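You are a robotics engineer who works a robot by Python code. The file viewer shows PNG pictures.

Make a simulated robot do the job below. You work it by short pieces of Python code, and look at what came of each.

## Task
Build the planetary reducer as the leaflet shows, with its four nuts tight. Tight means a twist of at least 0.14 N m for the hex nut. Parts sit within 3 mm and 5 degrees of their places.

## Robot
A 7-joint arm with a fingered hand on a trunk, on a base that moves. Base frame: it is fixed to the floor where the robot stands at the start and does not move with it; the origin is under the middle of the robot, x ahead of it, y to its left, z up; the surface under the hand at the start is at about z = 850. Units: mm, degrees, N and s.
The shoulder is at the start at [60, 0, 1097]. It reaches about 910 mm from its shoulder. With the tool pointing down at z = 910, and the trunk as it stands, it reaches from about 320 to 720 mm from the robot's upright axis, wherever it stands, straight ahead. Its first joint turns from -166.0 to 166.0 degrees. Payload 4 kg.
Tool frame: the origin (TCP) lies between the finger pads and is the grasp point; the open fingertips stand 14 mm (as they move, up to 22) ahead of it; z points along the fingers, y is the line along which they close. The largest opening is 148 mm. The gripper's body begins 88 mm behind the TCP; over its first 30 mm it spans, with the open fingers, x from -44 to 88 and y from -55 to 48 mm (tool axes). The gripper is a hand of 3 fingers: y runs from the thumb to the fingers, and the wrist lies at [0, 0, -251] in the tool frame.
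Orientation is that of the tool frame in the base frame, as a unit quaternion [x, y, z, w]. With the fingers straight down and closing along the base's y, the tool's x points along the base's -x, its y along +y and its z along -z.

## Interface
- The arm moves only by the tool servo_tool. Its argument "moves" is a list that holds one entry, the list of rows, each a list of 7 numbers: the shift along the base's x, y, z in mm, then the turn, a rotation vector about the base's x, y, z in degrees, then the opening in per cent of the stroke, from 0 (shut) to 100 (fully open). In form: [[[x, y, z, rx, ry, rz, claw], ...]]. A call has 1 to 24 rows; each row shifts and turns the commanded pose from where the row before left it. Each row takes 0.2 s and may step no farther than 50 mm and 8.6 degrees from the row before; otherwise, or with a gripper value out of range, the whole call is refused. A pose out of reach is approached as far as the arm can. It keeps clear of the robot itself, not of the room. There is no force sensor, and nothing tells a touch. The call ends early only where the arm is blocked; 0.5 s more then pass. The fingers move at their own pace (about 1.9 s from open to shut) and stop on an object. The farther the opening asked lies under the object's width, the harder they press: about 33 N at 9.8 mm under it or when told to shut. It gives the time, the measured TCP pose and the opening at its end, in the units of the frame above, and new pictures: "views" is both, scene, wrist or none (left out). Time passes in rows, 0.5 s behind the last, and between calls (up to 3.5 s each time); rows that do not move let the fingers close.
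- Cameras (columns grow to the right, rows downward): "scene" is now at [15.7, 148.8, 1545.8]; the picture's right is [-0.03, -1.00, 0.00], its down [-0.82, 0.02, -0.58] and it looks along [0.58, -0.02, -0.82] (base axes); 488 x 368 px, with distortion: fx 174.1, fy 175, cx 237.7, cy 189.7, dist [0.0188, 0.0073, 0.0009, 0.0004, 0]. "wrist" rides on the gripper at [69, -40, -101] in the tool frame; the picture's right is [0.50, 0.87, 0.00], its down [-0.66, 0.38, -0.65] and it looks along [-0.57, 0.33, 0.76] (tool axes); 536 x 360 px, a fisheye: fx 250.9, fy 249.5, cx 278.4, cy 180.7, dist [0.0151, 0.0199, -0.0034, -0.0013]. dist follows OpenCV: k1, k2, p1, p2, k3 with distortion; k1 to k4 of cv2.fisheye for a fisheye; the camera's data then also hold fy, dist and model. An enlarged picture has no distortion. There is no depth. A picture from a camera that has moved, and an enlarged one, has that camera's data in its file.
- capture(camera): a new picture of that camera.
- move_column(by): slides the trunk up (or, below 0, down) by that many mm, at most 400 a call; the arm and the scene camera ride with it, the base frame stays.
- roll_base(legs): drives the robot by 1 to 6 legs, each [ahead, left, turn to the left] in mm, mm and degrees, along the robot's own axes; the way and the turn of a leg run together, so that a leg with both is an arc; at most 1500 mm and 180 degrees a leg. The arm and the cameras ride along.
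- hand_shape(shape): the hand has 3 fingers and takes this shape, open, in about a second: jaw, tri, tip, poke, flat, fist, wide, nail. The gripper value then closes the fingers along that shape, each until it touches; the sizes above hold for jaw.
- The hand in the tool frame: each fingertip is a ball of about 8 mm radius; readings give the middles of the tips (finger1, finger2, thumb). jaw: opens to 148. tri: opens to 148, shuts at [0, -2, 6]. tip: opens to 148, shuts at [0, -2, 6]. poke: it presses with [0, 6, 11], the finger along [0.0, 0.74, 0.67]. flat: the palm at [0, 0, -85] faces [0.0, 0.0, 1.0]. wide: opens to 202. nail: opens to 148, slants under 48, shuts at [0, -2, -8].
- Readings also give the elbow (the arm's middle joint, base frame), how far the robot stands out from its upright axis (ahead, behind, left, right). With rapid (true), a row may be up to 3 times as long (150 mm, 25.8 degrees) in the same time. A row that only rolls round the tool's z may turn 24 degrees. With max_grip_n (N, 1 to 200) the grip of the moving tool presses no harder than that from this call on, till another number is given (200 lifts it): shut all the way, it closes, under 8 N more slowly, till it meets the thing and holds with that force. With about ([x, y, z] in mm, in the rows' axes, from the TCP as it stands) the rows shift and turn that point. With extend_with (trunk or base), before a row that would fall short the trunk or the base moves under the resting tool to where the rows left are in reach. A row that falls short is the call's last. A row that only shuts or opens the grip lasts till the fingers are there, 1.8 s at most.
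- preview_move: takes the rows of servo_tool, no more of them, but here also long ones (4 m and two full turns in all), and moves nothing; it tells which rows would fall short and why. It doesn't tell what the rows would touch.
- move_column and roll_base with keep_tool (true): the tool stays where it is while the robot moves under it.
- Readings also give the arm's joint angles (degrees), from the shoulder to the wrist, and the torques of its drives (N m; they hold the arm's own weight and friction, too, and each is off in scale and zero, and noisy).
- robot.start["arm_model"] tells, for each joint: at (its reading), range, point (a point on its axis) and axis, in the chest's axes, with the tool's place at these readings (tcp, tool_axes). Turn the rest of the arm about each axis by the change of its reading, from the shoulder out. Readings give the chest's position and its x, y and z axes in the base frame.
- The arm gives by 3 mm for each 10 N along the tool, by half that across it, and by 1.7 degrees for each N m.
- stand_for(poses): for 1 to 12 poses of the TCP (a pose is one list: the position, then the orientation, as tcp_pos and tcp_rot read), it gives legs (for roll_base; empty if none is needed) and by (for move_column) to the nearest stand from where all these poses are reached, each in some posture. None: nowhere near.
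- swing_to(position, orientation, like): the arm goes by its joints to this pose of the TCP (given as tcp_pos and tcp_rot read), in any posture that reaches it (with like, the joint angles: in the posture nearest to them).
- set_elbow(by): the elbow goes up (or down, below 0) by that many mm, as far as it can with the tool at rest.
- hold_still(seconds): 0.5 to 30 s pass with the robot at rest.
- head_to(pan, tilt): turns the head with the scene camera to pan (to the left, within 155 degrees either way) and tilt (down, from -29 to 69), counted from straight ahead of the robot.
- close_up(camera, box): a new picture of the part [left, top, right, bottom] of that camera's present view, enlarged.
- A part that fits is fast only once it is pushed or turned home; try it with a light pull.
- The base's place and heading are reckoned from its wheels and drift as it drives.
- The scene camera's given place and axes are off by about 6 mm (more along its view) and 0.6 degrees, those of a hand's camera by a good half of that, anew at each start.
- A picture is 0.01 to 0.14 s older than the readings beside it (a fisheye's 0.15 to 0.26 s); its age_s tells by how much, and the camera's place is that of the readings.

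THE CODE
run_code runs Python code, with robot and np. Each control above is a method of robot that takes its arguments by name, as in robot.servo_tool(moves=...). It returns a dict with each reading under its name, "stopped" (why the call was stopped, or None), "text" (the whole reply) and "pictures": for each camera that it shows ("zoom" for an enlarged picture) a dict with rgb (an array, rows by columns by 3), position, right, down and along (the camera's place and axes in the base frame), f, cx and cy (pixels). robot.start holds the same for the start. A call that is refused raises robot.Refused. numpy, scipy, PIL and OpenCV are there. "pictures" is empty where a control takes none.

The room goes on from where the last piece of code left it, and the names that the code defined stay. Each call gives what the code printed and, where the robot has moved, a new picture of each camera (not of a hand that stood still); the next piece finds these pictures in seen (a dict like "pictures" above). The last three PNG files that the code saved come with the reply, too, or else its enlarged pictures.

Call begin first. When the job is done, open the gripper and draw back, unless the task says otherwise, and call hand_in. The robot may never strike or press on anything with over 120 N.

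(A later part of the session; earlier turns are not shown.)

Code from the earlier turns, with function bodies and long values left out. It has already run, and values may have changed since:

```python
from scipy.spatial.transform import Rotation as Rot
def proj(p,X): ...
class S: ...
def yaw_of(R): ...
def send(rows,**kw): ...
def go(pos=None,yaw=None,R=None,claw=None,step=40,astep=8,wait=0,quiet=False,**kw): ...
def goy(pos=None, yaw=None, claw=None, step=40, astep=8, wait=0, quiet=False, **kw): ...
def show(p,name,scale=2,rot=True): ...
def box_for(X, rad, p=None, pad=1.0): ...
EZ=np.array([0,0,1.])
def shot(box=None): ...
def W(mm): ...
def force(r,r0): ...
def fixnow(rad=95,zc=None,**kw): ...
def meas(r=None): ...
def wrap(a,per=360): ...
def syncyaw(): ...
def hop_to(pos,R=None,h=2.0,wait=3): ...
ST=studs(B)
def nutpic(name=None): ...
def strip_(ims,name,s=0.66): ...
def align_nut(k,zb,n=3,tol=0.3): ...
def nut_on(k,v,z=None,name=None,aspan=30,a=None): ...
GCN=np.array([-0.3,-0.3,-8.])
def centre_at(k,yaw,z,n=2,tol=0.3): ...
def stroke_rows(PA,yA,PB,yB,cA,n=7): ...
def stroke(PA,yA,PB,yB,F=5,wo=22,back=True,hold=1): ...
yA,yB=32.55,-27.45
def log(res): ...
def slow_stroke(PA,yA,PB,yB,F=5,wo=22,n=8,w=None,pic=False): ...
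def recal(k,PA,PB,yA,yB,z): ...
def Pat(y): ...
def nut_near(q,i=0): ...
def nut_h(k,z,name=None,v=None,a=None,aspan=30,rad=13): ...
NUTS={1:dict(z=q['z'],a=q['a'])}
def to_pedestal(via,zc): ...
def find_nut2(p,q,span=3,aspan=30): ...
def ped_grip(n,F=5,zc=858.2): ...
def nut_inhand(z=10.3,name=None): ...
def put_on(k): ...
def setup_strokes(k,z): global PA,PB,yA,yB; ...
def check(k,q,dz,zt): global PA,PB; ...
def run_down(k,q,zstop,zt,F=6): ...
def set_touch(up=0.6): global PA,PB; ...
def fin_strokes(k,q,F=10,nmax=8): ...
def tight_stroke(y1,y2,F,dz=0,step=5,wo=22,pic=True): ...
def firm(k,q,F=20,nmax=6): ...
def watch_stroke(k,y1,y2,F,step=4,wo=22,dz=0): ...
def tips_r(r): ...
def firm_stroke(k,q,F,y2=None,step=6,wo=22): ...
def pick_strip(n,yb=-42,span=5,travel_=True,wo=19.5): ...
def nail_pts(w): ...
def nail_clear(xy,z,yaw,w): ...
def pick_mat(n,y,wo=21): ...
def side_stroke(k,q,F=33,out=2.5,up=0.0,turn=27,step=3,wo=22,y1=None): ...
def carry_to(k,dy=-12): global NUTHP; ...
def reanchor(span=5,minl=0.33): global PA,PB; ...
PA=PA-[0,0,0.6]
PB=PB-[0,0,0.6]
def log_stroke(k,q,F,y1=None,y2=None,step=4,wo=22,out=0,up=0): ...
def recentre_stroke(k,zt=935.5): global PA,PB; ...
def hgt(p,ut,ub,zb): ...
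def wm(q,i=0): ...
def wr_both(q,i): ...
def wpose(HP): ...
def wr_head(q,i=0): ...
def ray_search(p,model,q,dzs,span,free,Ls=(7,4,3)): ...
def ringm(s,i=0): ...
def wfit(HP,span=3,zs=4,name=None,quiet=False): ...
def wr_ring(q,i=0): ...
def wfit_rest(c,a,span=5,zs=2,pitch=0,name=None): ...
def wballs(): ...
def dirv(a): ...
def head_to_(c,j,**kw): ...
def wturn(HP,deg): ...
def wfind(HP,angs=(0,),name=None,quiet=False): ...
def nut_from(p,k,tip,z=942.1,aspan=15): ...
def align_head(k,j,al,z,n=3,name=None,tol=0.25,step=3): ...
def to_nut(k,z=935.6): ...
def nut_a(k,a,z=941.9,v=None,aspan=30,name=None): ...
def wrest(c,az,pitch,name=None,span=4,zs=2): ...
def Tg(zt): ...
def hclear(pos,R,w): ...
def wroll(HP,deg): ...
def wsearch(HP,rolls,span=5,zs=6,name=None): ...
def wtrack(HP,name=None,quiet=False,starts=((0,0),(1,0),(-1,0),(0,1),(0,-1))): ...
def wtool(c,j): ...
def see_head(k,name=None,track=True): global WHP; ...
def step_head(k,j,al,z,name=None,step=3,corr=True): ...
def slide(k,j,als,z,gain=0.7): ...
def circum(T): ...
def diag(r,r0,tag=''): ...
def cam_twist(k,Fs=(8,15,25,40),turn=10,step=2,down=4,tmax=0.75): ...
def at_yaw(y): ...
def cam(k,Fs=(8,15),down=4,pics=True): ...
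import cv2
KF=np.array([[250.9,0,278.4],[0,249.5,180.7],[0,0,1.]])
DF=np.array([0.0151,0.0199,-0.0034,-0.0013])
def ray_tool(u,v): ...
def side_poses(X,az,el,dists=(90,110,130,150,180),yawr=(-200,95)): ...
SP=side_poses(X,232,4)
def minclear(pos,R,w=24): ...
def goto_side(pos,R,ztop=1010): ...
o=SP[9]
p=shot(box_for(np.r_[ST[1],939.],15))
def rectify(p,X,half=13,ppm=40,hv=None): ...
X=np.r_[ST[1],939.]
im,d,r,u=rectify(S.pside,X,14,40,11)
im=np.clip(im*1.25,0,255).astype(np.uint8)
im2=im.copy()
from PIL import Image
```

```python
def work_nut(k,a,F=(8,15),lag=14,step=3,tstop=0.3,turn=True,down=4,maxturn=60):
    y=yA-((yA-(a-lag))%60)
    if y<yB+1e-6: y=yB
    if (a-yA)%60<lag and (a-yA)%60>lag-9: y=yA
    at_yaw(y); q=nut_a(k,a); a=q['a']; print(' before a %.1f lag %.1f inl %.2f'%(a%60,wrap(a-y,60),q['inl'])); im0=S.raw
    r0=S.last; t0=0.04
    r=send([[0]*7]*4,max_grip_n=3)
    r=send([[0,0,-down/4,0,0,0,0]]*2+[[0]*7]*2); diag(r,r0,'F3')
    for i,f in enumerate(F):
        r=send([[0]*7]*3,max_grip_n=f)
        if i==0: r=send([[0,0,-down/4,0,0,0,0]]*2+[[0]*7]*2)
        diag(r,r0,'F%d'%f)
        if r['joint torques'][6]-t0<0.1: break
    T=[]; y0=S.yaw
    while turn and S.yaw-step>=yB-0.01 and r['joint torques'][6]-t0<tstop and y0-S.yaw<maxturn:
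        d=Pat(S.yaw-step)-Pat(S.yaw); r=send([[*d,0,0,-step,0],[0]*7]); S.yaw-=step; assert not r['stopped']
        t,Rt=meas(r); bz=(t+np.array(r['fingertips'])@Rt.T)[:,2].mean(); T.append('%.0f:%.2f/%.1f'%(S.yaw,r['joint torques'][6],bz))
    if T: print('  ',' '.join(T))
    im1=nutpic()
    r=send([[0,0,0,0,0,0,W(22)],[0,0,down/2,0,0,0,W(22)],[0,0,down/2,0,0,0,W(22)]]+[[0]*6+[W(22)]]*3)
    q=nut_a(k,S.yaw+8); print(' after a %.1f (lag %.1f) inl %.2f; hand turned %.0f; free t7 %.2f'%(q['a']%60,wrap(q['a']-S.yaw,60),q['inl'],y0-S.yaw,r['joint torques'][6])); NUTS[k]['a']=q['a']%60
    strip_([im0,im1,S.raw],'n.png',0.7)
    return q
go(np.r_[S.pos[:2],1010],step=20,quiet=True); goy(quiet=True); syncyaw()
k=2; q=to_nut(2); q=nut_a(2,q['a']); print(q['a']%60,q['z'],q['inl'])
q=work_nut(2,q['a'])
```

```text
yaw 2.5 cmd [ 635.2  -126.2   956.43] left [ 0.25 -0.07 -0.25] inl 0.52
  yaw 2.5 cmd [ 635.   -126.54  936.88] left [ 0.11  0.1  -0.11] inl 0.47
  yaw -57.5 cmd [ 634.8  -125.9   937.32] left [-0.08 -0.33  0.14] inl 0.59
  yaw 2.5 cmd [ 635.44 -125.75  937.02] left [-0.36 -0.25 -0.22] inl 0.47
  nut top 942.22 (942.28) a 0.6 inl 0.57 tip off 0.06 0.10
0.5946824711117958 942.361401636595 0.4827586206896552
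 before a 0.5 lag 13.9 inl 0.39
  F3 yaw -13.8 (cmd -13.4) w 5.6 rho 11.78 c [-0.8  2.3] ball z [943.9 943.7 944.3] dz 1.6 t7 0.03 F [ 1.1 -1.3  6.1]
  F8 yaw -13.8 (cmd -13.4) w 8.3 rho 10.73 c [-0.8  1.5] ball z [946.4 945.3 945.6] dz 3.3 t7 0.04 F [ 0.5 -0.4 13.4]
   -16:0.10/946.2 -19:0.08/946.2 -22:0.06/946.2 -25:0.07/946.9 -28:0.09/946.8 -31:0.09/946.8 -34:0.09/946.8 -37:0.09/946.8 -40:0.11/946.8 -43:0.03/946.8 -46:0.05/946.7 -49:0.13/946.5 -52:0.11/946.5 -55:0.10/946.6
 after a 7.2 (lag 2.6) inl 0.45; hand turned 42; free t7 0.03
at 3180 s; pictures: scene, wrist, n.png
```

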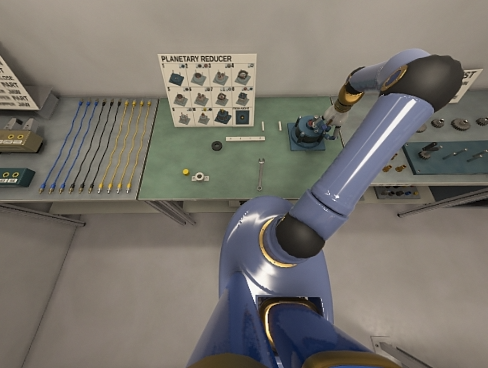

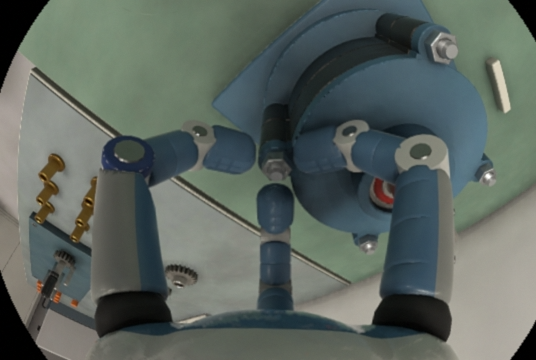

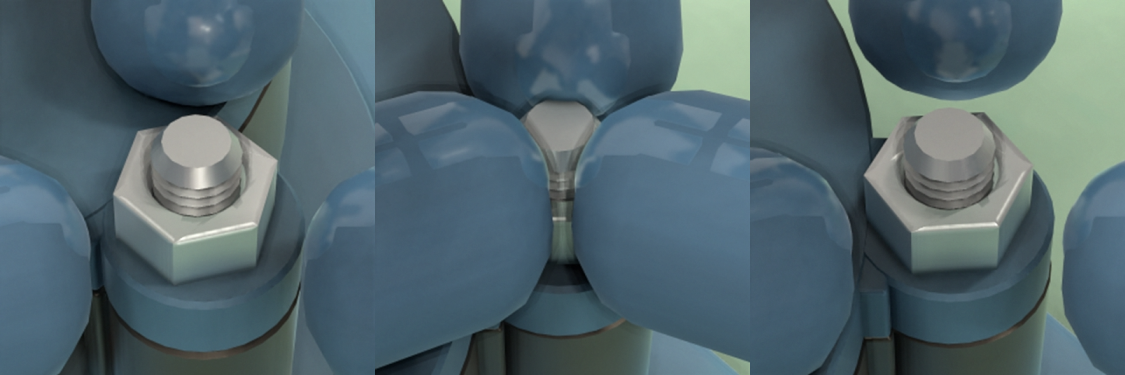

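```python
q=work_nut(2,q['a'])
```

```text
before a 9.0 lag 15.8 inl 0.48
  F3 yaw -7.3 (cmd -6.8) w 6.4 rho 11.63 c [-0.6  0.5] ball z [943.7 943.1 944.7] dz 1.3 t7 0.08 F [ 0.7 -0.1  9.7]
  F8 yaw -7.2 (cmd -6.8) w 6.5 rho 8.98 c [-0.8 -0.4] ball z [944.8 944.8 943.8] dz 1.4 t7 0.10 F [2.3 1.4 4.1]
   -10:0.09/944.5 -13:0.07/944.5 -16:0.09/944.4 -19:0.07/944.4 -22:0.05/944.5 -25:0.04/944.6 -28:0.05/944.5 -31:0.08/944.6 -34:0.11/943.4 -37:0.18/943.5 -40:0.19/943.3 -43:0.21/943.3 -46:0.06/942.9 -49:0.11/942.8 -52:0.13/942.7 -55:0.14/942.6
 after a 36.2 (lag -29.0) inl 0.46; hand turned 48; free t7 0.02
at 3200 s; pictures: scene, wrist, n.png
```

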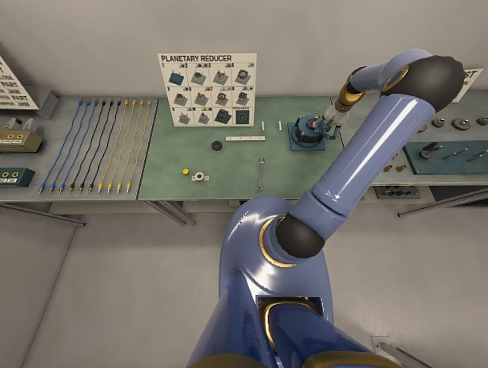

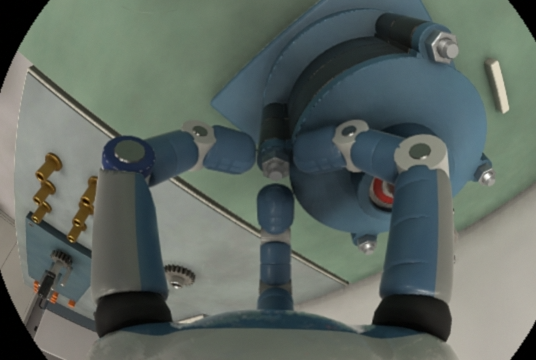

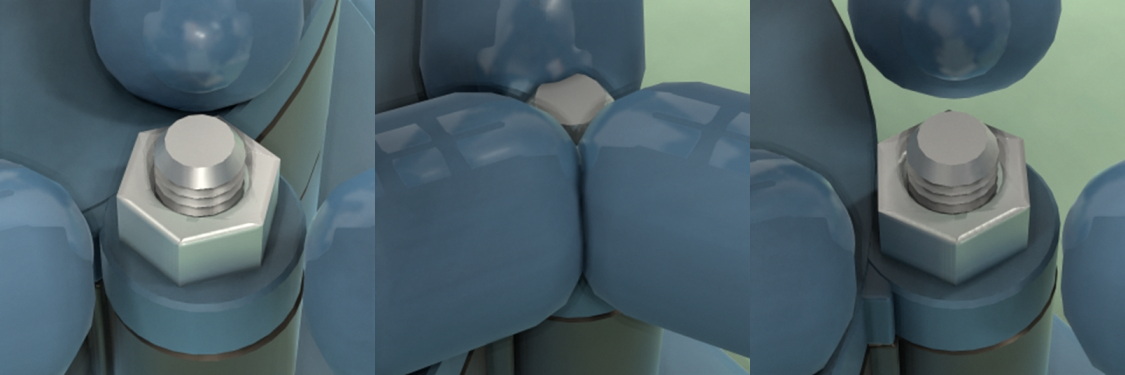

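```python
q=work_nut(2,q['a'],turn=False)
```

```text
before a 41.9 lag 19.7 inl 0.57
  F3 yaw -38.6 (cmd -37.8) w 9.2 rho 11.91 c [0.5 0.5] ball z [944.4 944.7 943.6] dz -0.4 t7 0.09 F [ 1.6 -5.6  2.3]
  F8 yaw -38.5 (cmd -37.8) w 8.4 rho 10.09 c [-0.3  0.8] ball z [943.9 943.9 945.5] dz 0.8 t7 0.07 F [-3.5 -5.3  6.3]
 after a 45.0 (lag 22.8) inl 0.56; hand turned 0; free t7 0.03
at 3215 s; pictures: scene, wrist, n.png
```

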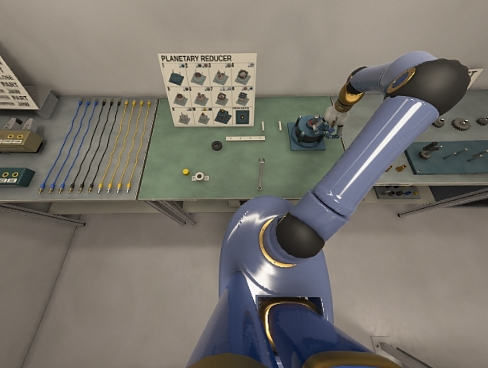

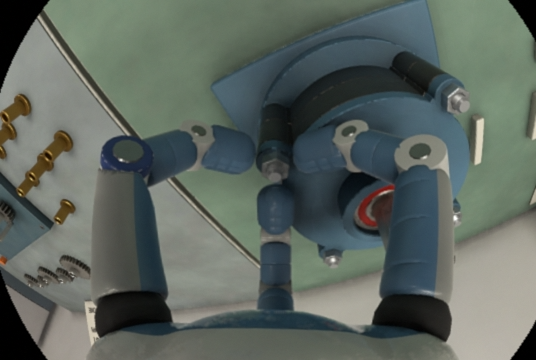

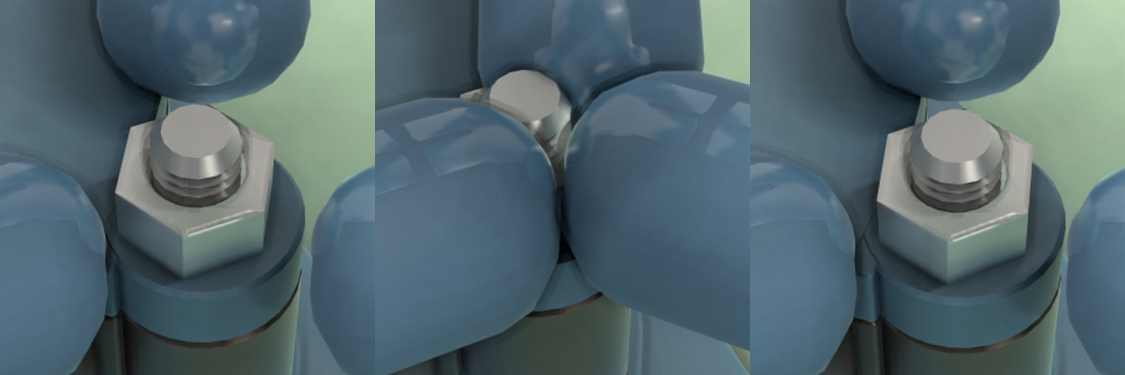

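```python
for i in range(7):
    q=nut_a(2,q['a'],aspan=15); print(S.last['clock'],'a %.1f z %.2f inl %.2f'%(q['a']%60,q['z'],q['inl']))
    if i<6: S.last=robot.hold_still(seconds=8)
v=fixnow(quiet=True,zc=905); t,Rt=v['tool']; print('centre err',np.round(ST[2]-(t+Rt@GCN)[:2],2),t[2],v['q_'],meas()[0]-S.pos)
```

```text
3214.0 a 47.1 z 942.15 inl 0.55
3228.3 a 49.9 z 942.16 inl 0.55
3237.8 a 0.5 z 942.14 inl 0.53
3247.0 a 22.4 z 942.18 inl 0.52
3257.1 a 45.3 z 942.26 inl 0.64
3265.1 a 50.1 z 942.27 inl 0.55
3273.1 a 52.0 z 942.25 inl 0.55
centre err [-0.51  0.22] 935.0394343695943 (0.47619047619047616, 0.22717117985692312) [ 1.17  3.21 -2.35]
at 3273 s; pictures: scene, wrist, 4170_zoom.png, 4171_zoom.png, 4172_zoom.png
```

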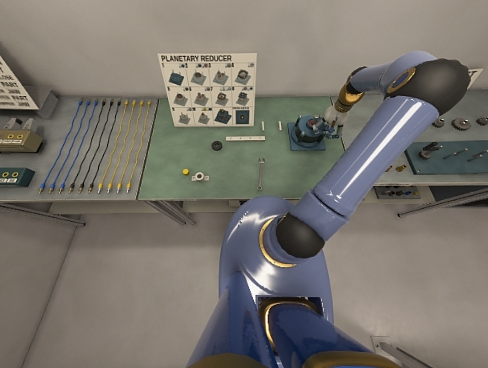

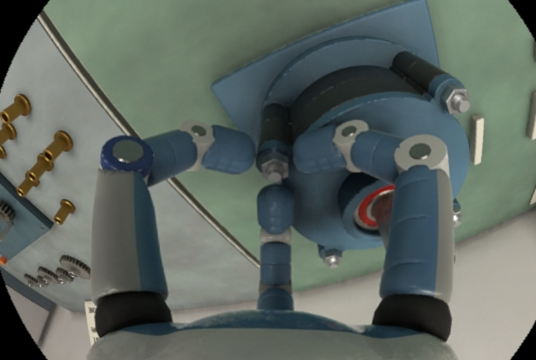

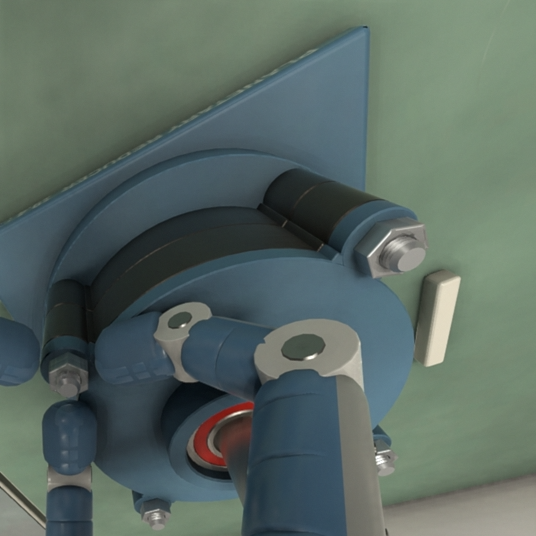

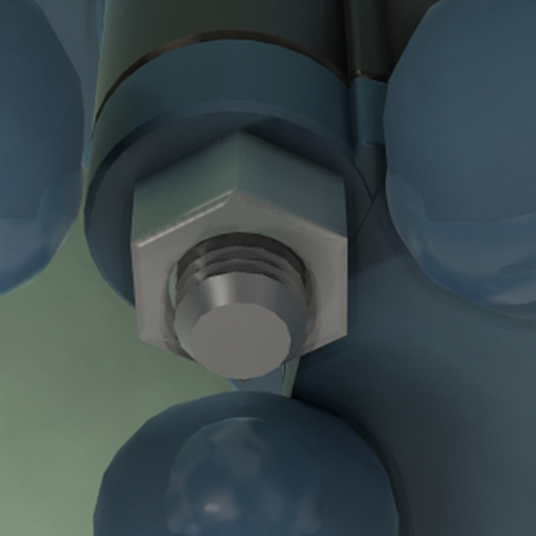

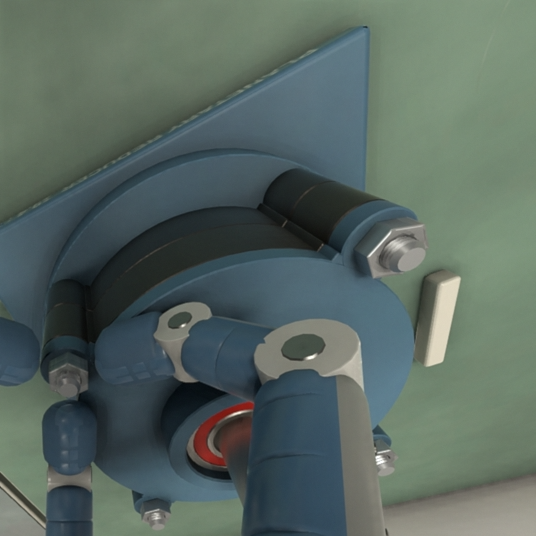

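```python
def centre_here(k,z=935.6,tol=0.45,n=3):
    global PA,PB
    for i in range(n):
        v=fixnow(quiet=True,zc=905,span=4.5); t,Rt=v['tool']; e=np.array([*(ST[k]-(t+Rt@GCN)[:2]),z-t[2]])
        assert v['q_'][0]>0.3 and np.linalg.norm(e)<4.5,(e,v['q_'])
        if (np.linalg.norm(e[:2])<tol and abs(e[2])<0.5) or i==n-1: break
        PA=PA+0.85*e; PB=PB+0.85*e; hop_to(S.pos+0.85*e)
    print('  centred, left',np.round(e,2)); return v
def tighten(k,a,lag=12,step=3,turn=True,down=4,Fm=8,Fh=15,tgo=0.11,tdone=0.27,extra=3):
    y=yA-((yA-(a-lag))%60)
    if lag-8<(a-yA)%60<lag: y=yA
    at_yaw(y); v=centre_here(k); q=nut_a(k,a,v=v); a=q['a']; lg=wrap(a-y,60)
    if not (lag-9<lg<lag+3.5) and yB<=y+lg-lag<=yA:
        y=y+lg-lag; at_yaw(y); q=nut_a(k,a); a=q['a']
    print(' before a %.1f lag %.1f inl %.2f'%(a%60,wrap(a-y,60),q['inl'])); im0=S.raw
    r0=S.last; t0=0.035; T=[]; y0=S.yaw; peak=0
    def note(r,tag):
        t,Rt=meas(r); bz=(t+np.array(r['fingertips'])@Rt.T)[:,2].mean(); T.append('%s:%.2f/%.1f'%(tag,r['joint torques'][6]-t0,bz)); return r['joint torques'][6]-t0
    send([[0]*7]*4,max_grip_n=3); note(send([[0,0,-down/4,0,0,0,0]]*2+[[0]*7]*2),'F3')
    send([[0]*7]*2,max_grip_n=Fm); tq=note(send([[0,0,-down/4,0,0,0,0]]*2+[[0]*7]*2),'F%d'%Fm); hi=False; nx=0; prev=tq
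    while True:
        if not hi and tq>tgo and prev>tgo-0.04:
            tq=note(send([[0]*7]*4,max_grip_n=Fh),'F%d'%Fh); hi=True
        peak=max(peak,tq)
        if hi and (tq>tdone or nx>=extra): break
        if not turn or S.yaw-step<yB-0.01: break
        st=2 if hi else step; d=Pat(S.yaw-st)-Pat(S.yaw); r=send([[*d,0,0,-st,0],[0]*7]); S.yaw-=st; assert not r['stopped']; prev=tq; tq=note(r,'%.0f'%S.yaw); nx+=hi
    if hi: note(send([[0]*7]*3),'hold')
    print('  ',' '.join(T)); im1=nutpic()
    r=send([[0,0,0,0,0,0,W(22)],[0,0,down/2,0,0,0,W(22)],[0,0,down/2+1.5,0,0,0,W(22)]]+[[0]*6+[W(22)]]*3)
    q=nut_a(k,S.yaw+8); print(' after a %.1f (lag %.1f) inl %.2f; hand turned %.0f; peak %.2f; free t7 %.2f'%(q['a']%60,wrap(q['a']-S.yaw,60),q['inl'],y0-S.yaw,peak,r['joint torques'][6])); NUTS[k]['a']=q['a']%60; q['peak']=peak
    strip_([im0,im1,S.raw],'n.png',0.7)
    return q
q=tighten(2,q['a'])
```

```text
centred, left [0.33 0.07 0.35]
 before a 52.7 lag 12.7 inl 0.36
   F3:-0.03/944.4 F8:-0.03/942.7 -23:-0.06/942.8 -26:0.00/942.7 -29:0.00/943.2 -32:0.04/943.1 -35:0.07/943.2 -38:0.02/944.2 -41:0.01/944.2 -44:-0.01/944.1 -47:0.05/943.0 -50:0.07/943.1 -53:0.01/943.2 -56:-0.03/943.4
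 after a 5.9 (lag 1.8) inl 0.36; hand turned 36; peak 0.07; free t7 0.01
at 3290 s; pictures: scene, wrist, n.png
```

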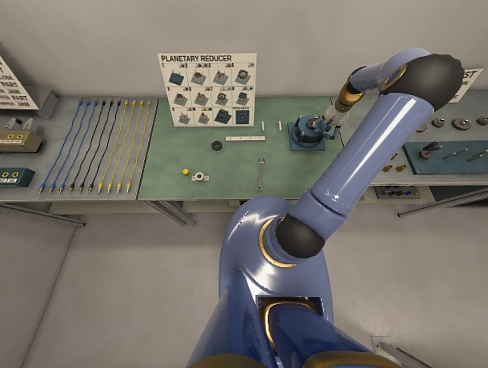

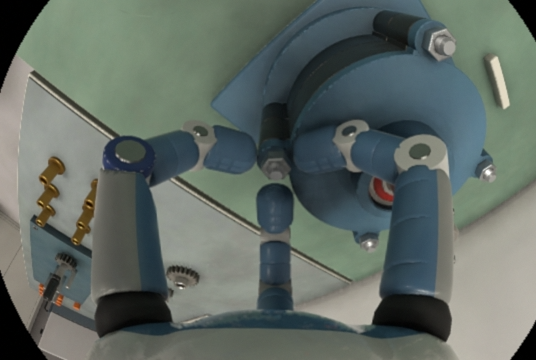

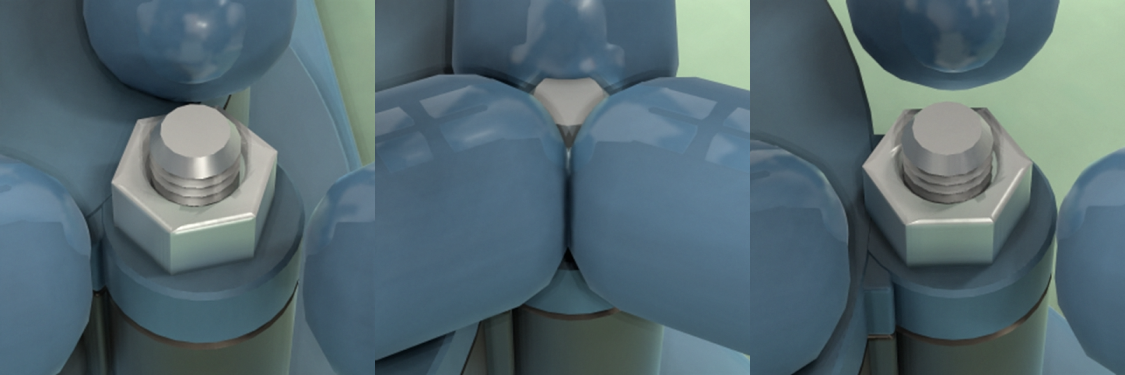

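```python
q=tighten(2,q['a'])
for i in range(4):
    S.last=robot.hold_still(seconds=8); q=nut_a(2,q['a'],aspan=15); print(S.last['clock'],'a %.1f z %.2f inl %.2f'%(q['a']%60,q['z'],q['inl']))
```

```text
centred, left [ 0.01 -0.04 -0.04]
 before a 5.7 lag 11.8 inl 0.52
   F3:0.01/942.9 F8:0.10/943.9 -9:0.17/944.1 F15:0.11/944.9 -11:0.17/944.9 -13:0.21/944.1 -15:0.14/944.1 hold:0.07/944.1
 after a 58.7 (lag 13.8) inl 0.45; hand turned 9; peak 0.21; free t7 0.05
3313.7 a 58.5 z 942.58 inl 0.48
3321.7 a 58.5 z 942.58 inl 0.53
3329.7 a 58.6 z 942.58 inl 0.52
3337.7 a 58.6 z 942.58 inl 0.53
at 3338 s; pictures: scene, wrist, n.png
```

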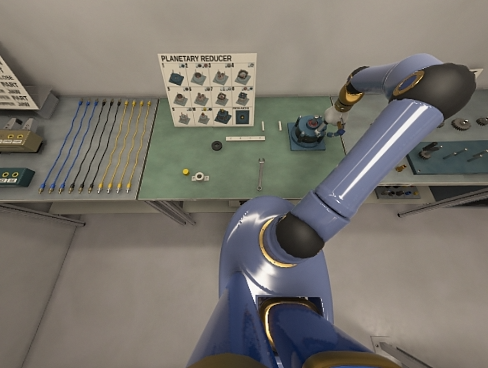

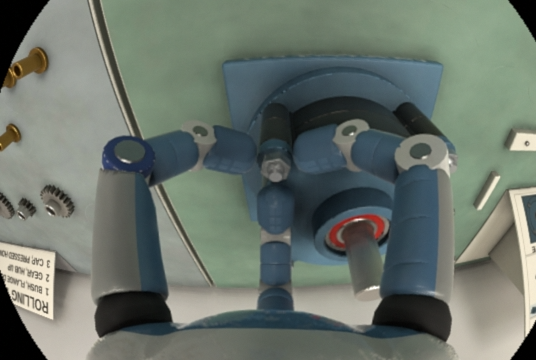

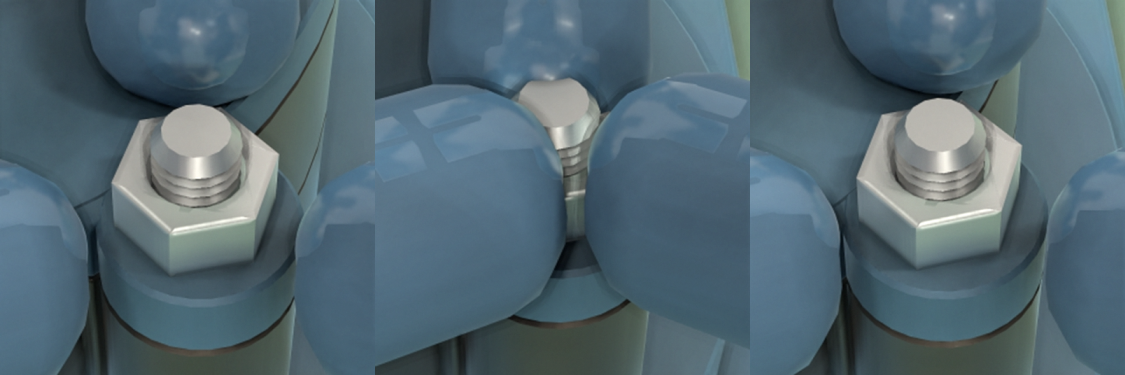

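```python
q=tighten(2,q['a'],lag=12,tgo=0.08)
for i in range(2):
    S.last=robot.hold_still(seconds=8); q=nut_a(2,q['a'],aspan=15); print(S.last['clock'],'a %.1f z %.2f inl %.2f'%(q['a']%60,q['z'],q['inl']))
```

```text
centred, left [ 0.82 -0.04  0.1 ]
 before a 59.6 lag 13.0 inl 0.46
   F3:0.01/944.5 F8:0.10/945.0 F15:0.04/945.8 -15:0.07/945.7 -17:0.11/945.7 -19:0.08/945.6 hold:0.05/945.7
 after a 50.6 (lag 10.1) inl 0.46; hand turned 6; peak 0.11; free t7 0.05
3363.3 a 50.8 z 942.17 inl 0.46
3371.3 a 50.7 z 942.18 inl 0.45
at 3371 s; pictures: scene, wrist, n.png
```

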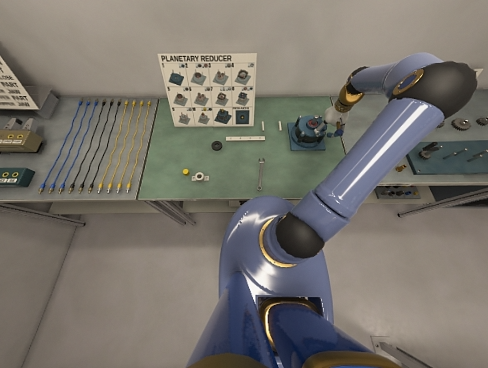

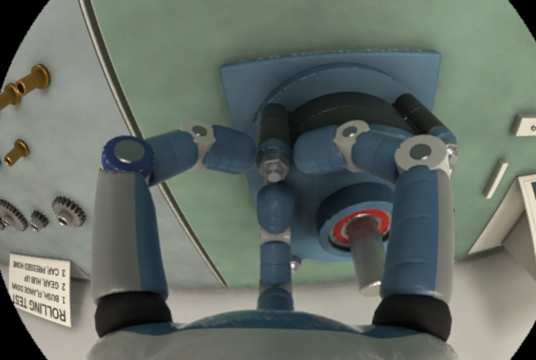

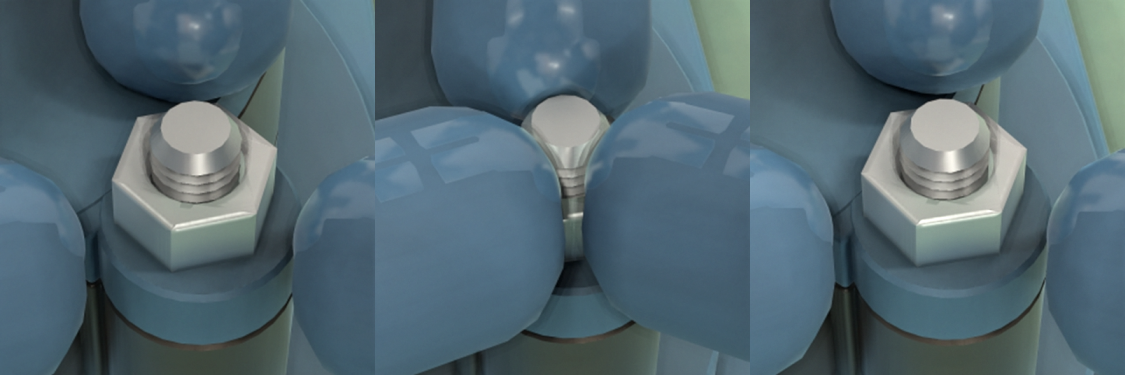

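```python
def leave_nut():
    goy(S.pos+[0,0,12],step=4,quiet=True,claw=W(22)); goy(np.r_[S.pos[:2],1010],quiet=True)
def reach_ok(pos,R):
    w=pos-251*R[:,2]; return np.linalg.norm(w-[102,-33,1152])<615
def pick_side(k,az,el=3,cmin=20):
    SP=side_poses(np.r_[ST[k],938.],az,el)
    SP=[o for o in SP if o[2]>=cmin and reach_ok(o[4],o[5]) and -200<wrap(yaw_of(o[5])+60)-60<88 and o[1]<36]
    return SP[0] if SP else None
CH={}
for k,azs in ((2,(165,175,185)),(0,(140,150)),(3,(255,265)),(1,(232,))):
    for az in azs:
        o=pick_side(k,az)
        print(k,az,None if o is None else (o[0],round(o[1]),o[2],o[3],np.round(o[4]),round(yaw_of(o[5]))))
        if o is not None and k not in CH: CH[k]=o
```

```text
2 165 (130, 28, 27.4, (490, 235), array([ 564., -193.,  889.]), -92)
2 175 (130, 28, 26.9, (490, 235), array([ 577., -204.,  889.]), -82)
2 185 (130, 27, 25.0, (490, 235), array([ 592., -212.,  887.]), -73)
0 140 (130, 28, 26.8, (55, 235), array([713.,  96., 889.]), -20)
0 150 (130, 27, 25.1, (55, 235), array([695.,  96., 887.]), -10)
3 255 (180, 28, 26.4, (345, 275), array([ 747., -175.,  891.]), 33)
3 265 None
1 232 (130, 27, 24.7, (55, 235), array([507., -23., 887.]), 72)
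at 3371 s; pictures: none, as the robot has not moved
```

```python
SIDE={1:S.pside}
def side_view(k,o):
    y=yaw_of(o[5]); y=wrap(y+60)-60
    goy(np.r_[S.pos[:2],1012],quiet=True); goy(np.r_[o[4][:2],1012],yaw=y,quiet=True); goto_side(o[4],o[5],1012)
    p=shot(box_for(np.r_[ST[k],938.],17)); SIDE[k]=p
    go(np.r_[S.pos[:2],1012],step=20,quiet=True); goy(quiet=True); syncyaw(); return p
leave_nut()
CH[2]=pick_side(2,175); CH[0]=pick_side(0,150)
for k in (2,3,0): side_view(k,CH[k])
def side_im(k,p=None,dz=0):
    im,d,r,u=rectify(p or SIDE[k],np.r_[ST[k],939.+dz],13,30,13); return np.clip(im*1.25,0,255).astype(np.uint8)
ims=[side_im(k) for k in (0,1,2,3)]
Image.fromarray(np.vstack([np.hstack(ims[:2]),np.hstack(ims[2:])])).save('s.png')
```

```text
t=3380 cmd [ 577.03 -204.49  889.01] yaw -82.3 | err [-0.13  0.64 -2.41] [-0.28 -0.6  -0.39] | w 21.7 | stop None
t=3391 cmd [ 746.86 -175.49  890.79] yaw 32.8 | err [-0.05 -0.05 -2.49] [ 0.55  0.05 -0.21] | w 21.7 | stop None
t=3401 cmd [694.72  96.42 887.22] yaw -10.1 | err [ 0.29 -0.76 -3.82] [ 0.52 -0.17 -0.21] | w 21.7 | stop None
at 3404 s; pictures: scene, wrist, s.png
```

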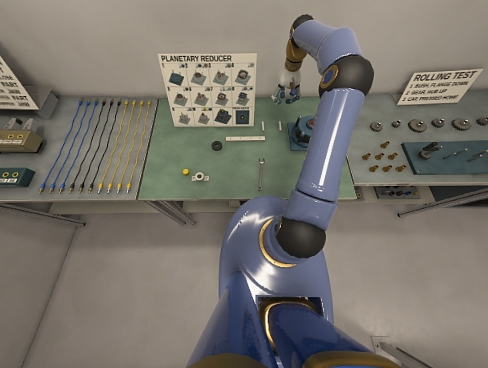

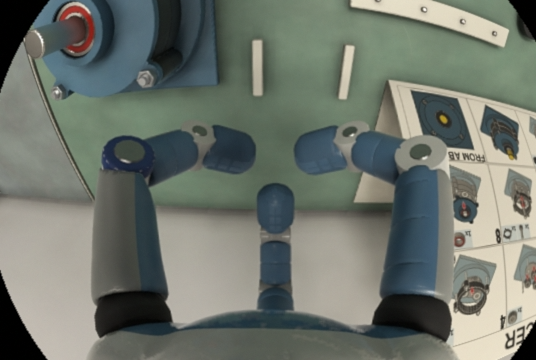

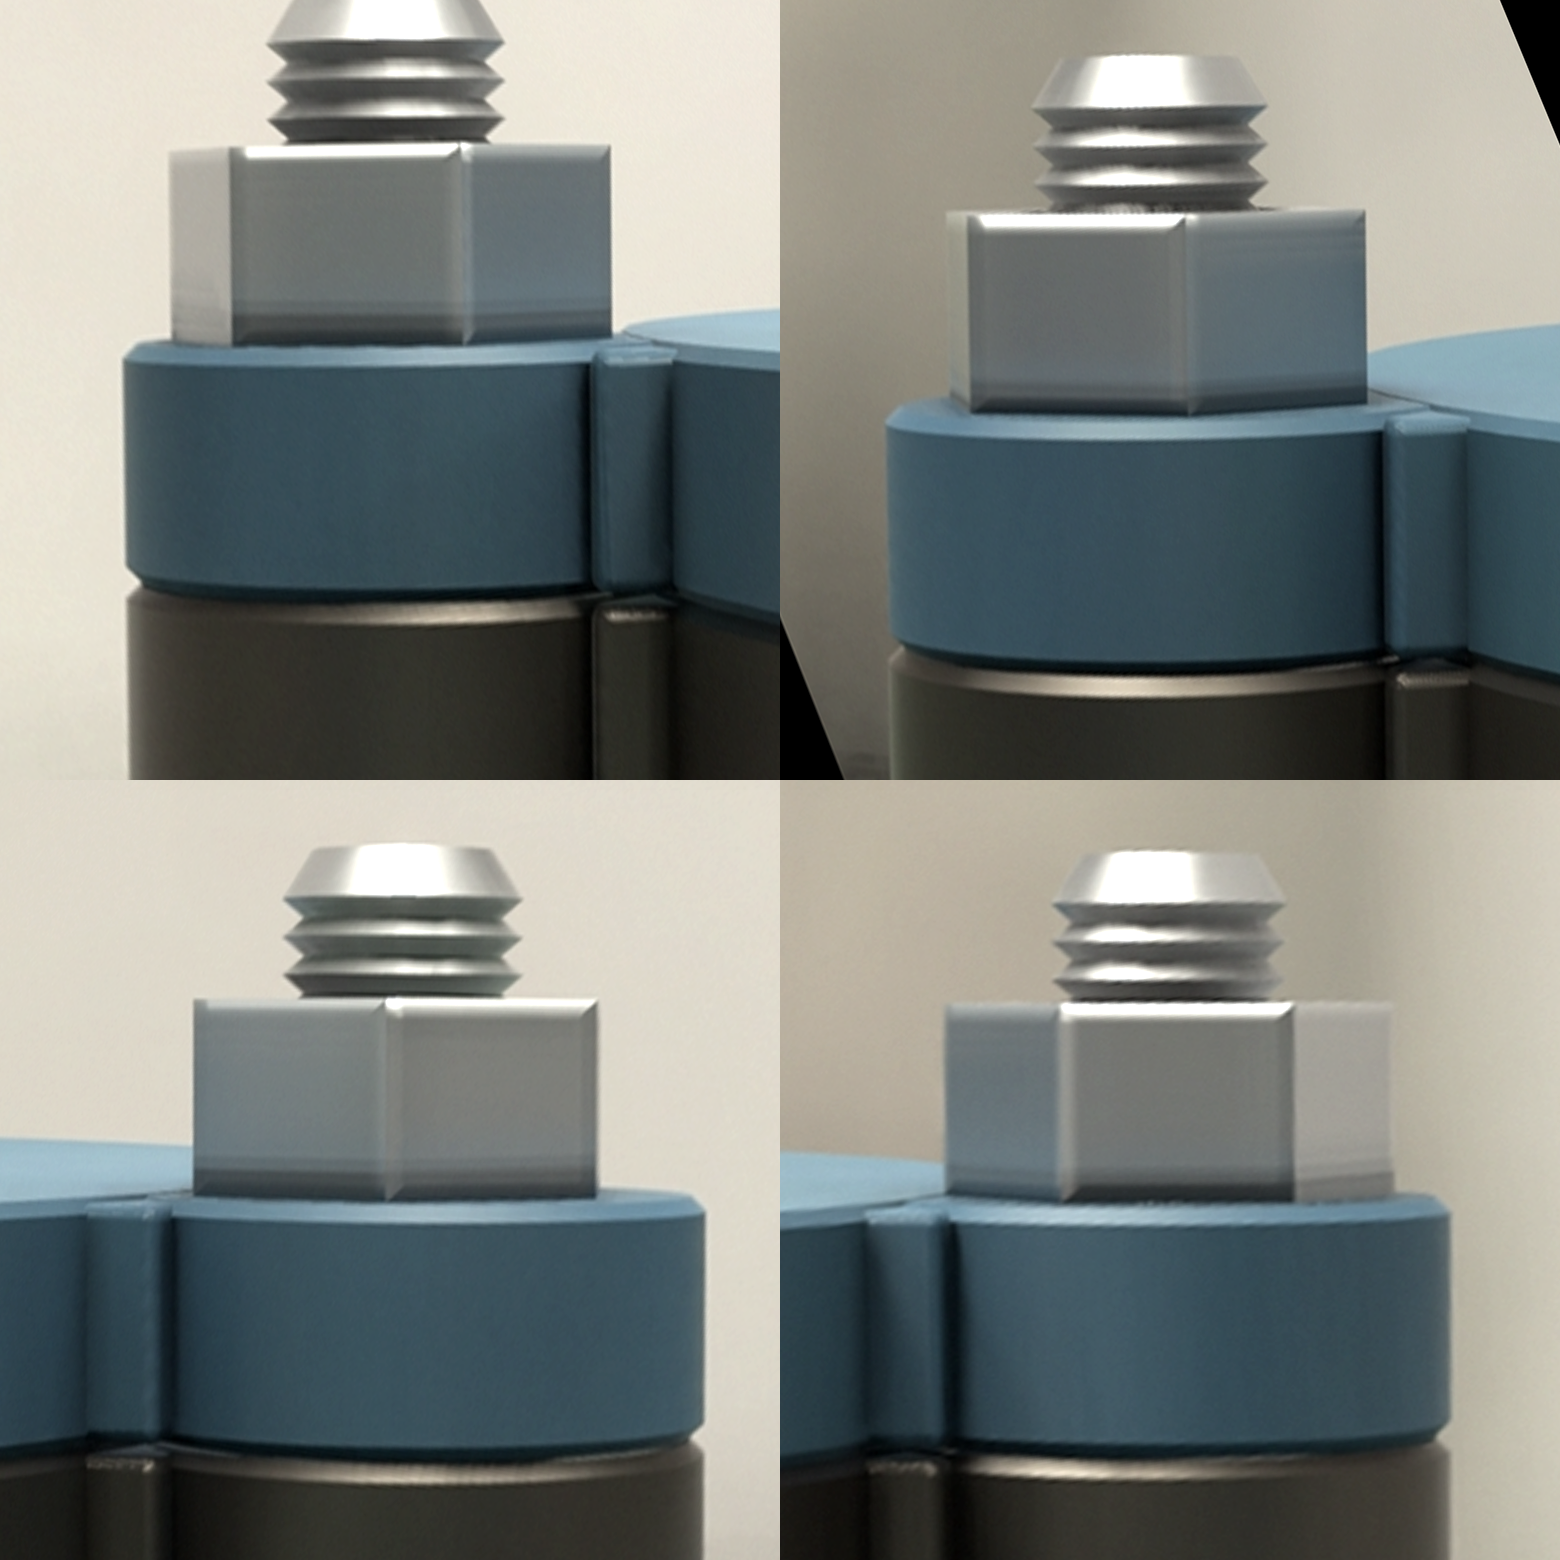

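```python
NUTS[0]['a']=50.2; NUTS[3]['a']=47.6
k=2; q=to_nut(2); q=nut_a(2,q['a']); print(q['a']%60,q['z'],q['inl'])
q=tighten(2,q['a'],lag=8,tgo=0.11)
for i in range(3):
    S.last=robot.hold_still(seconds=6); q=nut_a(2,q['a'],aspan=15); print(S.last['clock'],'a %.1f z %.2f inl %.2f'%(q['a']%60,q['z'],q['inl']))
```

```text
yaw 2.5 cmd [ 635.05 -124.61  959.1 ] left [ 0.36 -0.08 -0.05] inl 0.52
  yaw 2.6 cmd [ 635.59 -125.08  939.88] left [-0.4   0.6   0.07] inl 0.51
  yaw -57.5 cmd [ 635.43 -125.02  939.52] left [ 0.68 -0.13  0.33] inl 0.58
  yaw 2.5 cmd [ 635.09 -125.61  939.76] left [0.3  0.24 0.12] inl 0.48
  nut top 942.15 (942.16) a 56.8 inl 0.57 tip off 0.13 0.11
59.721656536822465 942.1376618423805 0.632183908045977
  centred, left [-0.03  0.09 -0.21]
 before a 0.5 lag 8.8 inl 0.46
   F3:0.02/944.1 F8:0.11/945.5 F15:0.07/945.4 -10:0.11/945.5 -12:0.10/945.5 -14:0.07/945.5 hold:0.07/945.5
 after a 52.0 (lag 6.3) inl 0.60; hand turned 6; peak 0.11; free t7 0.06
3446.0 a 52.3 z 942.21 inl 0.56
3452.0 a 52.1 z 942.22 inl 0.59
3458.0 a 52.1 z 942.21 inl 0.55
at 3458 s; pictures: scene, wrist, n.png
```

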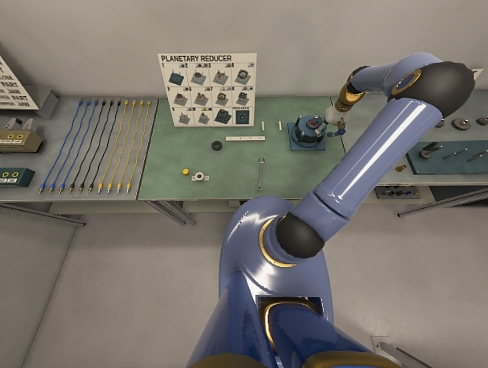

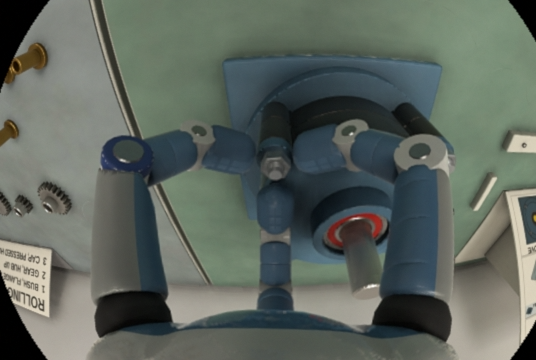

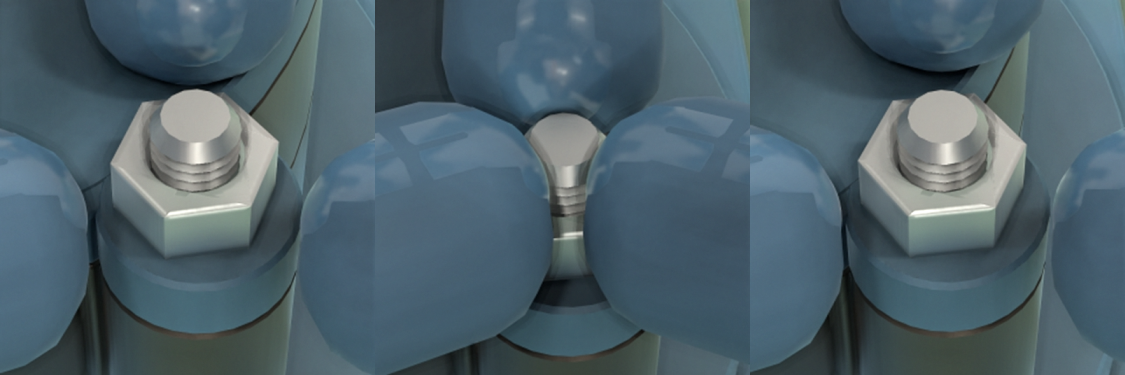

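```python
def tighten(k,a,lag=8,step=3,turn=True,down=4,Fm=8,Fh=15,tgo=0.14,tdone=0.27,extra=4,z=935.6):
    y=yA-((yA-(a-lag))%60)
    if lag-10<wrap(a-yA,60)<lag: y=yA
    at_yaw(y); v=centre_here(k,z); q=nut_a(k,a,v=v); a=q['a']; lg=wrap(a-y,60)
    if not (lag-11<lg<15.5) and yB<=y+lg-lag<=yA:
        y=y+lg-lag; at_yaw(y); q=nut_a(k,a); a=q['a']
    print(' before a %.1f lag %.1f inl %.2f'%(a%60,wrap(a-y,60),q['inl'])); im0=S.raw
    r0=S.last; t0=0.04; T=[]; y0=S.yaw; peak=0; z0=meas()[0][2]
    def note(r,tag):
        t,Rt=meas(r); bz=(t+np.array(r['fingertips'])@Rt.T)[:,2].mean()-z0+z; T.append('%s:%.2f/%.1f'%(tag,r['joint torques'][6]-t0,bz)); return r['joint torques'][6]-t0
    send([[0]*7]*4,max_grip_n=3); note(send([[0,0,-down/4,0,0,0,0]]*2+[[0]*7]*2),'F3')
    send([[0]*7]*2,max_grip_n=Fm); tq=note(send([[0,0,-down/4,0,0,0,0]]*2+[[0]*7]*2),'F%d'%Fm); hi=False; nx=0; prev=0.1
    while True:
        if not hi and tq>tgo and prev>tgo-0.06:
            tq=note(send([[0]*7]*4,max_grip_n=Fh),'F%d'%Fh); hi=True
        peak=max(peak,tq)
        if hi and (tq>tdone or nx>=extra): break
        if not turn or S.yaw-2<yB-0.01: break
        st=min(2 if hi else step,S.yaw-yB); d=Pat(S.yaw-st)-Pat(S.yaw); r=send([[*d,0,0,-st,0],[0]*7]); S.yaw-=st; assert not r['stopped']; prev=tq; tq=note(r,'%.0f'%S.yaw); nx=nx+1 if (hi and tq>0.13) else 0
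    if hi: note(send([[0]*7]*3),'hold')
    print('  ',' '.join(T)); im1=nutpic()
    r=send([[0,0,0,0,0,0,W(22)],[0,0,down/2,0,0,0,W(22)],[0,0,down/2+1.5,0,0,0,W(22)]]+[[0]*6+[W(22)]]*3)
    q=nut_a(k,S.yaw+8); print(' after a %.1f (lag %.1f) inl %.2f; hand turned %.0f; peak %.2f; free t7 %.2f'%(q['a']%60,wrap(q['a']-S.yaw,60),q['inl'],y0-S.yaw,peak,r['joint torques'][6])); NUTS[k]['a']=q['a']%60; q['peak']=peak
    strip_([im0,im1,S.raw],'n.png',0.7)
    return q
def watch(k,q,n=3,dt=6):
    out=[]
    for i in range(n):
        S.last=robot.hold_still(seconds=dt); q=nut_a(k,q['a'],aspan=22); out.append('%.0f s: %.1f'%(S.last['clock'],q['a']%60))
    print('  watch',', '.join(out)); NUTS[k]['a']=q['a']%60; return q
q=tighten(2,q['a'],lag=5,down=5); q=watch(2,q)
```

```text
centred, left [0.01 0.33 0.13]
 before a 53.2 lag 6.1 inl 0.57
   F3:0.08/942.9 F8:0.06/943.4 -16:0.00/943.3 -19:-0.07/943.4 -22:-0.03/943.4 -25:-0.01/943.6 -28:0.05/943.6 -31:0.12/943.6 -34:0.11/943.5 -37:0.09/943.2 -40:0.13/943.1 -43:0.05/944.0 -46:0.07/942.6 -49:0.05/942.8 -52:0.04/943.0 -55:0.05/942.3 -57:-0.08/942.4
 after a 35.0 (lag -27.5) inl 0.53; hand turned 45; peak 0.13; free t7 0.06
  watch 3482 s: 35.1, 3488 s: 35.5, 3494 s: 34.8
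at 3494 s; pictures: scene, wrist, n.png
```

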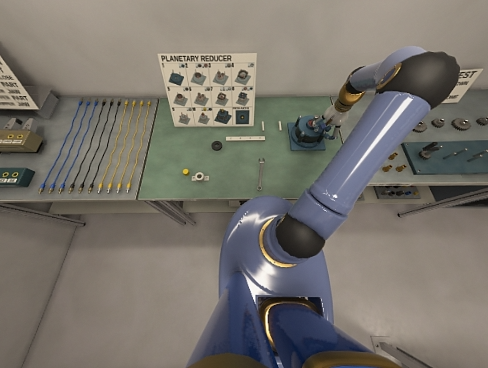

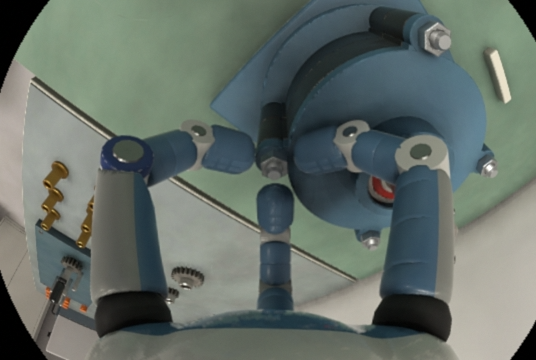

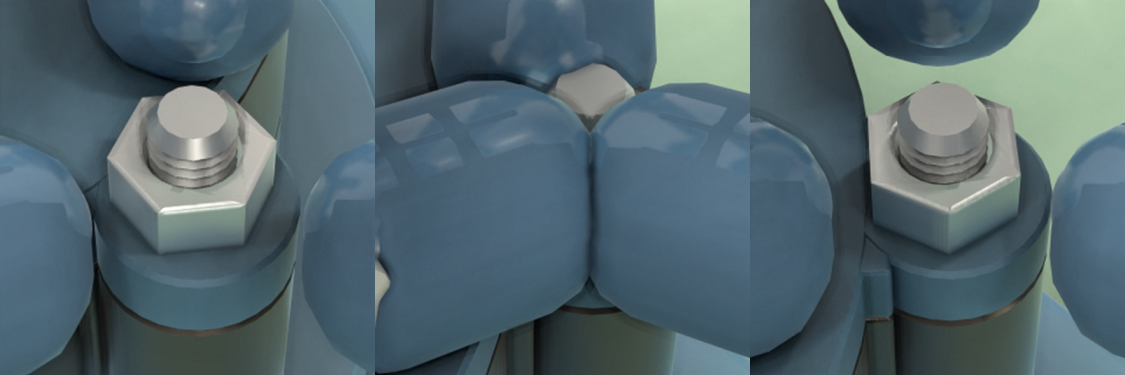

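```python
def cam_at(k,a,lag=12,Fs=(8,12,15),down=4,z=935.6,turns=0,hold=3):
    y=yA-((yA-(a-lag))%60)
    if lag-5<wrap(a-yA,60)<lag: y=yA
    at_yaw(y); v=centre_here(k,z,tol=0.35,n=4); q=nut_a(k,a,v=v); a=q['a']; print(' before a %.1f lag %.1f inl %.2f'%(a%60,wrap(a-y,60),q['inl'])); im0=S.raw
    r0=S.last; t0=0.04; T=[]; z0=meas()[0][2]; pk=[0]
    def note(r,tag):
        t,Rt=meas(r); bz=(t+np.array(r['fingertips'])@Rt.T)[:,2].mean()-z0+z; tq=r['joint torques'][6]-t0; T.append('%s:%.2f/%.1f/%.0fN'%(tag,tq,bz,force(r,r0)[2])); pk[0]=max(pk[0],tq); return tq,bz
    send([[0]*7]*4,max_grip_n=3); note(send([[0,0,-down/4,0,0,0,0]]*2+[[0]*7]*2),'F3')
    for i,F in enumerate(Fs):
        r=send([[0]*7]*3,max_grip_n=F)
        if i==0: r=send([[0,0,-down/4,0,0,0,0]]*2+[[0]*7]*2)
        tq,bz=note(r,'F%d'%F)
        if bz>946: break
    for i in range(turns):
        if S.yaw-1.5<yB-1: break
        d=Pat(S.yaw-1.5)-Pat(S.yaw); r=send([[*d,0,0,-1.5,0],[0]*7]); S.yaw-=1.5; tq,bz=note(r,'%.0f'%S.yaw)
        if tq<pk[0]-0.08: break
    note(send([[0]*7]*hold),'hold'); print('  ',' '.join(T)); im1=nutpic()
    r=send([[0,0,0,0,0,0,W(22)],[0,0,down/2,0,0,0,W(22)],[0,0,down/2+1.5,0,0,0,W(22)]]+[[0]*6+[W(22)]]*3)
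    q=nut_a(k,a-3); print(' after a %.1f (lag %.1f) inl %.2f; peak %.2f; free t7 %.2f'%(q['a']%60,wrap(q['a']-S.yaw,60),q['inl'],pk[0],r['joint torques'][6])); NUTS[k]['a']=q['a']%60; q['peak']=pk[0]
    strip_([im0,im1,S.raw],'n.png',0.7); return q
q=cam_at(2,q['a']); q=watch(2,q)
```

```text
centred, left [-0.03  0.02  0.39]
 before a 36.8 lag 14.0 inl 0.44
   F3:0.02/943.7/8N F8:-0.01/944.4/10N F12:0.02/944.3/10N F15:0.03/944.3/10N hold:0.06/944.3/10N
 after a 35.5 (lag 12.8) inl 0.44; peak 0.06; free t7 0.05
  watch 3516 s: 35.5, 3522 s: 35.8, 3528 s: 35.8
at 3528 s; pictures: scene, wrist, n.png
```

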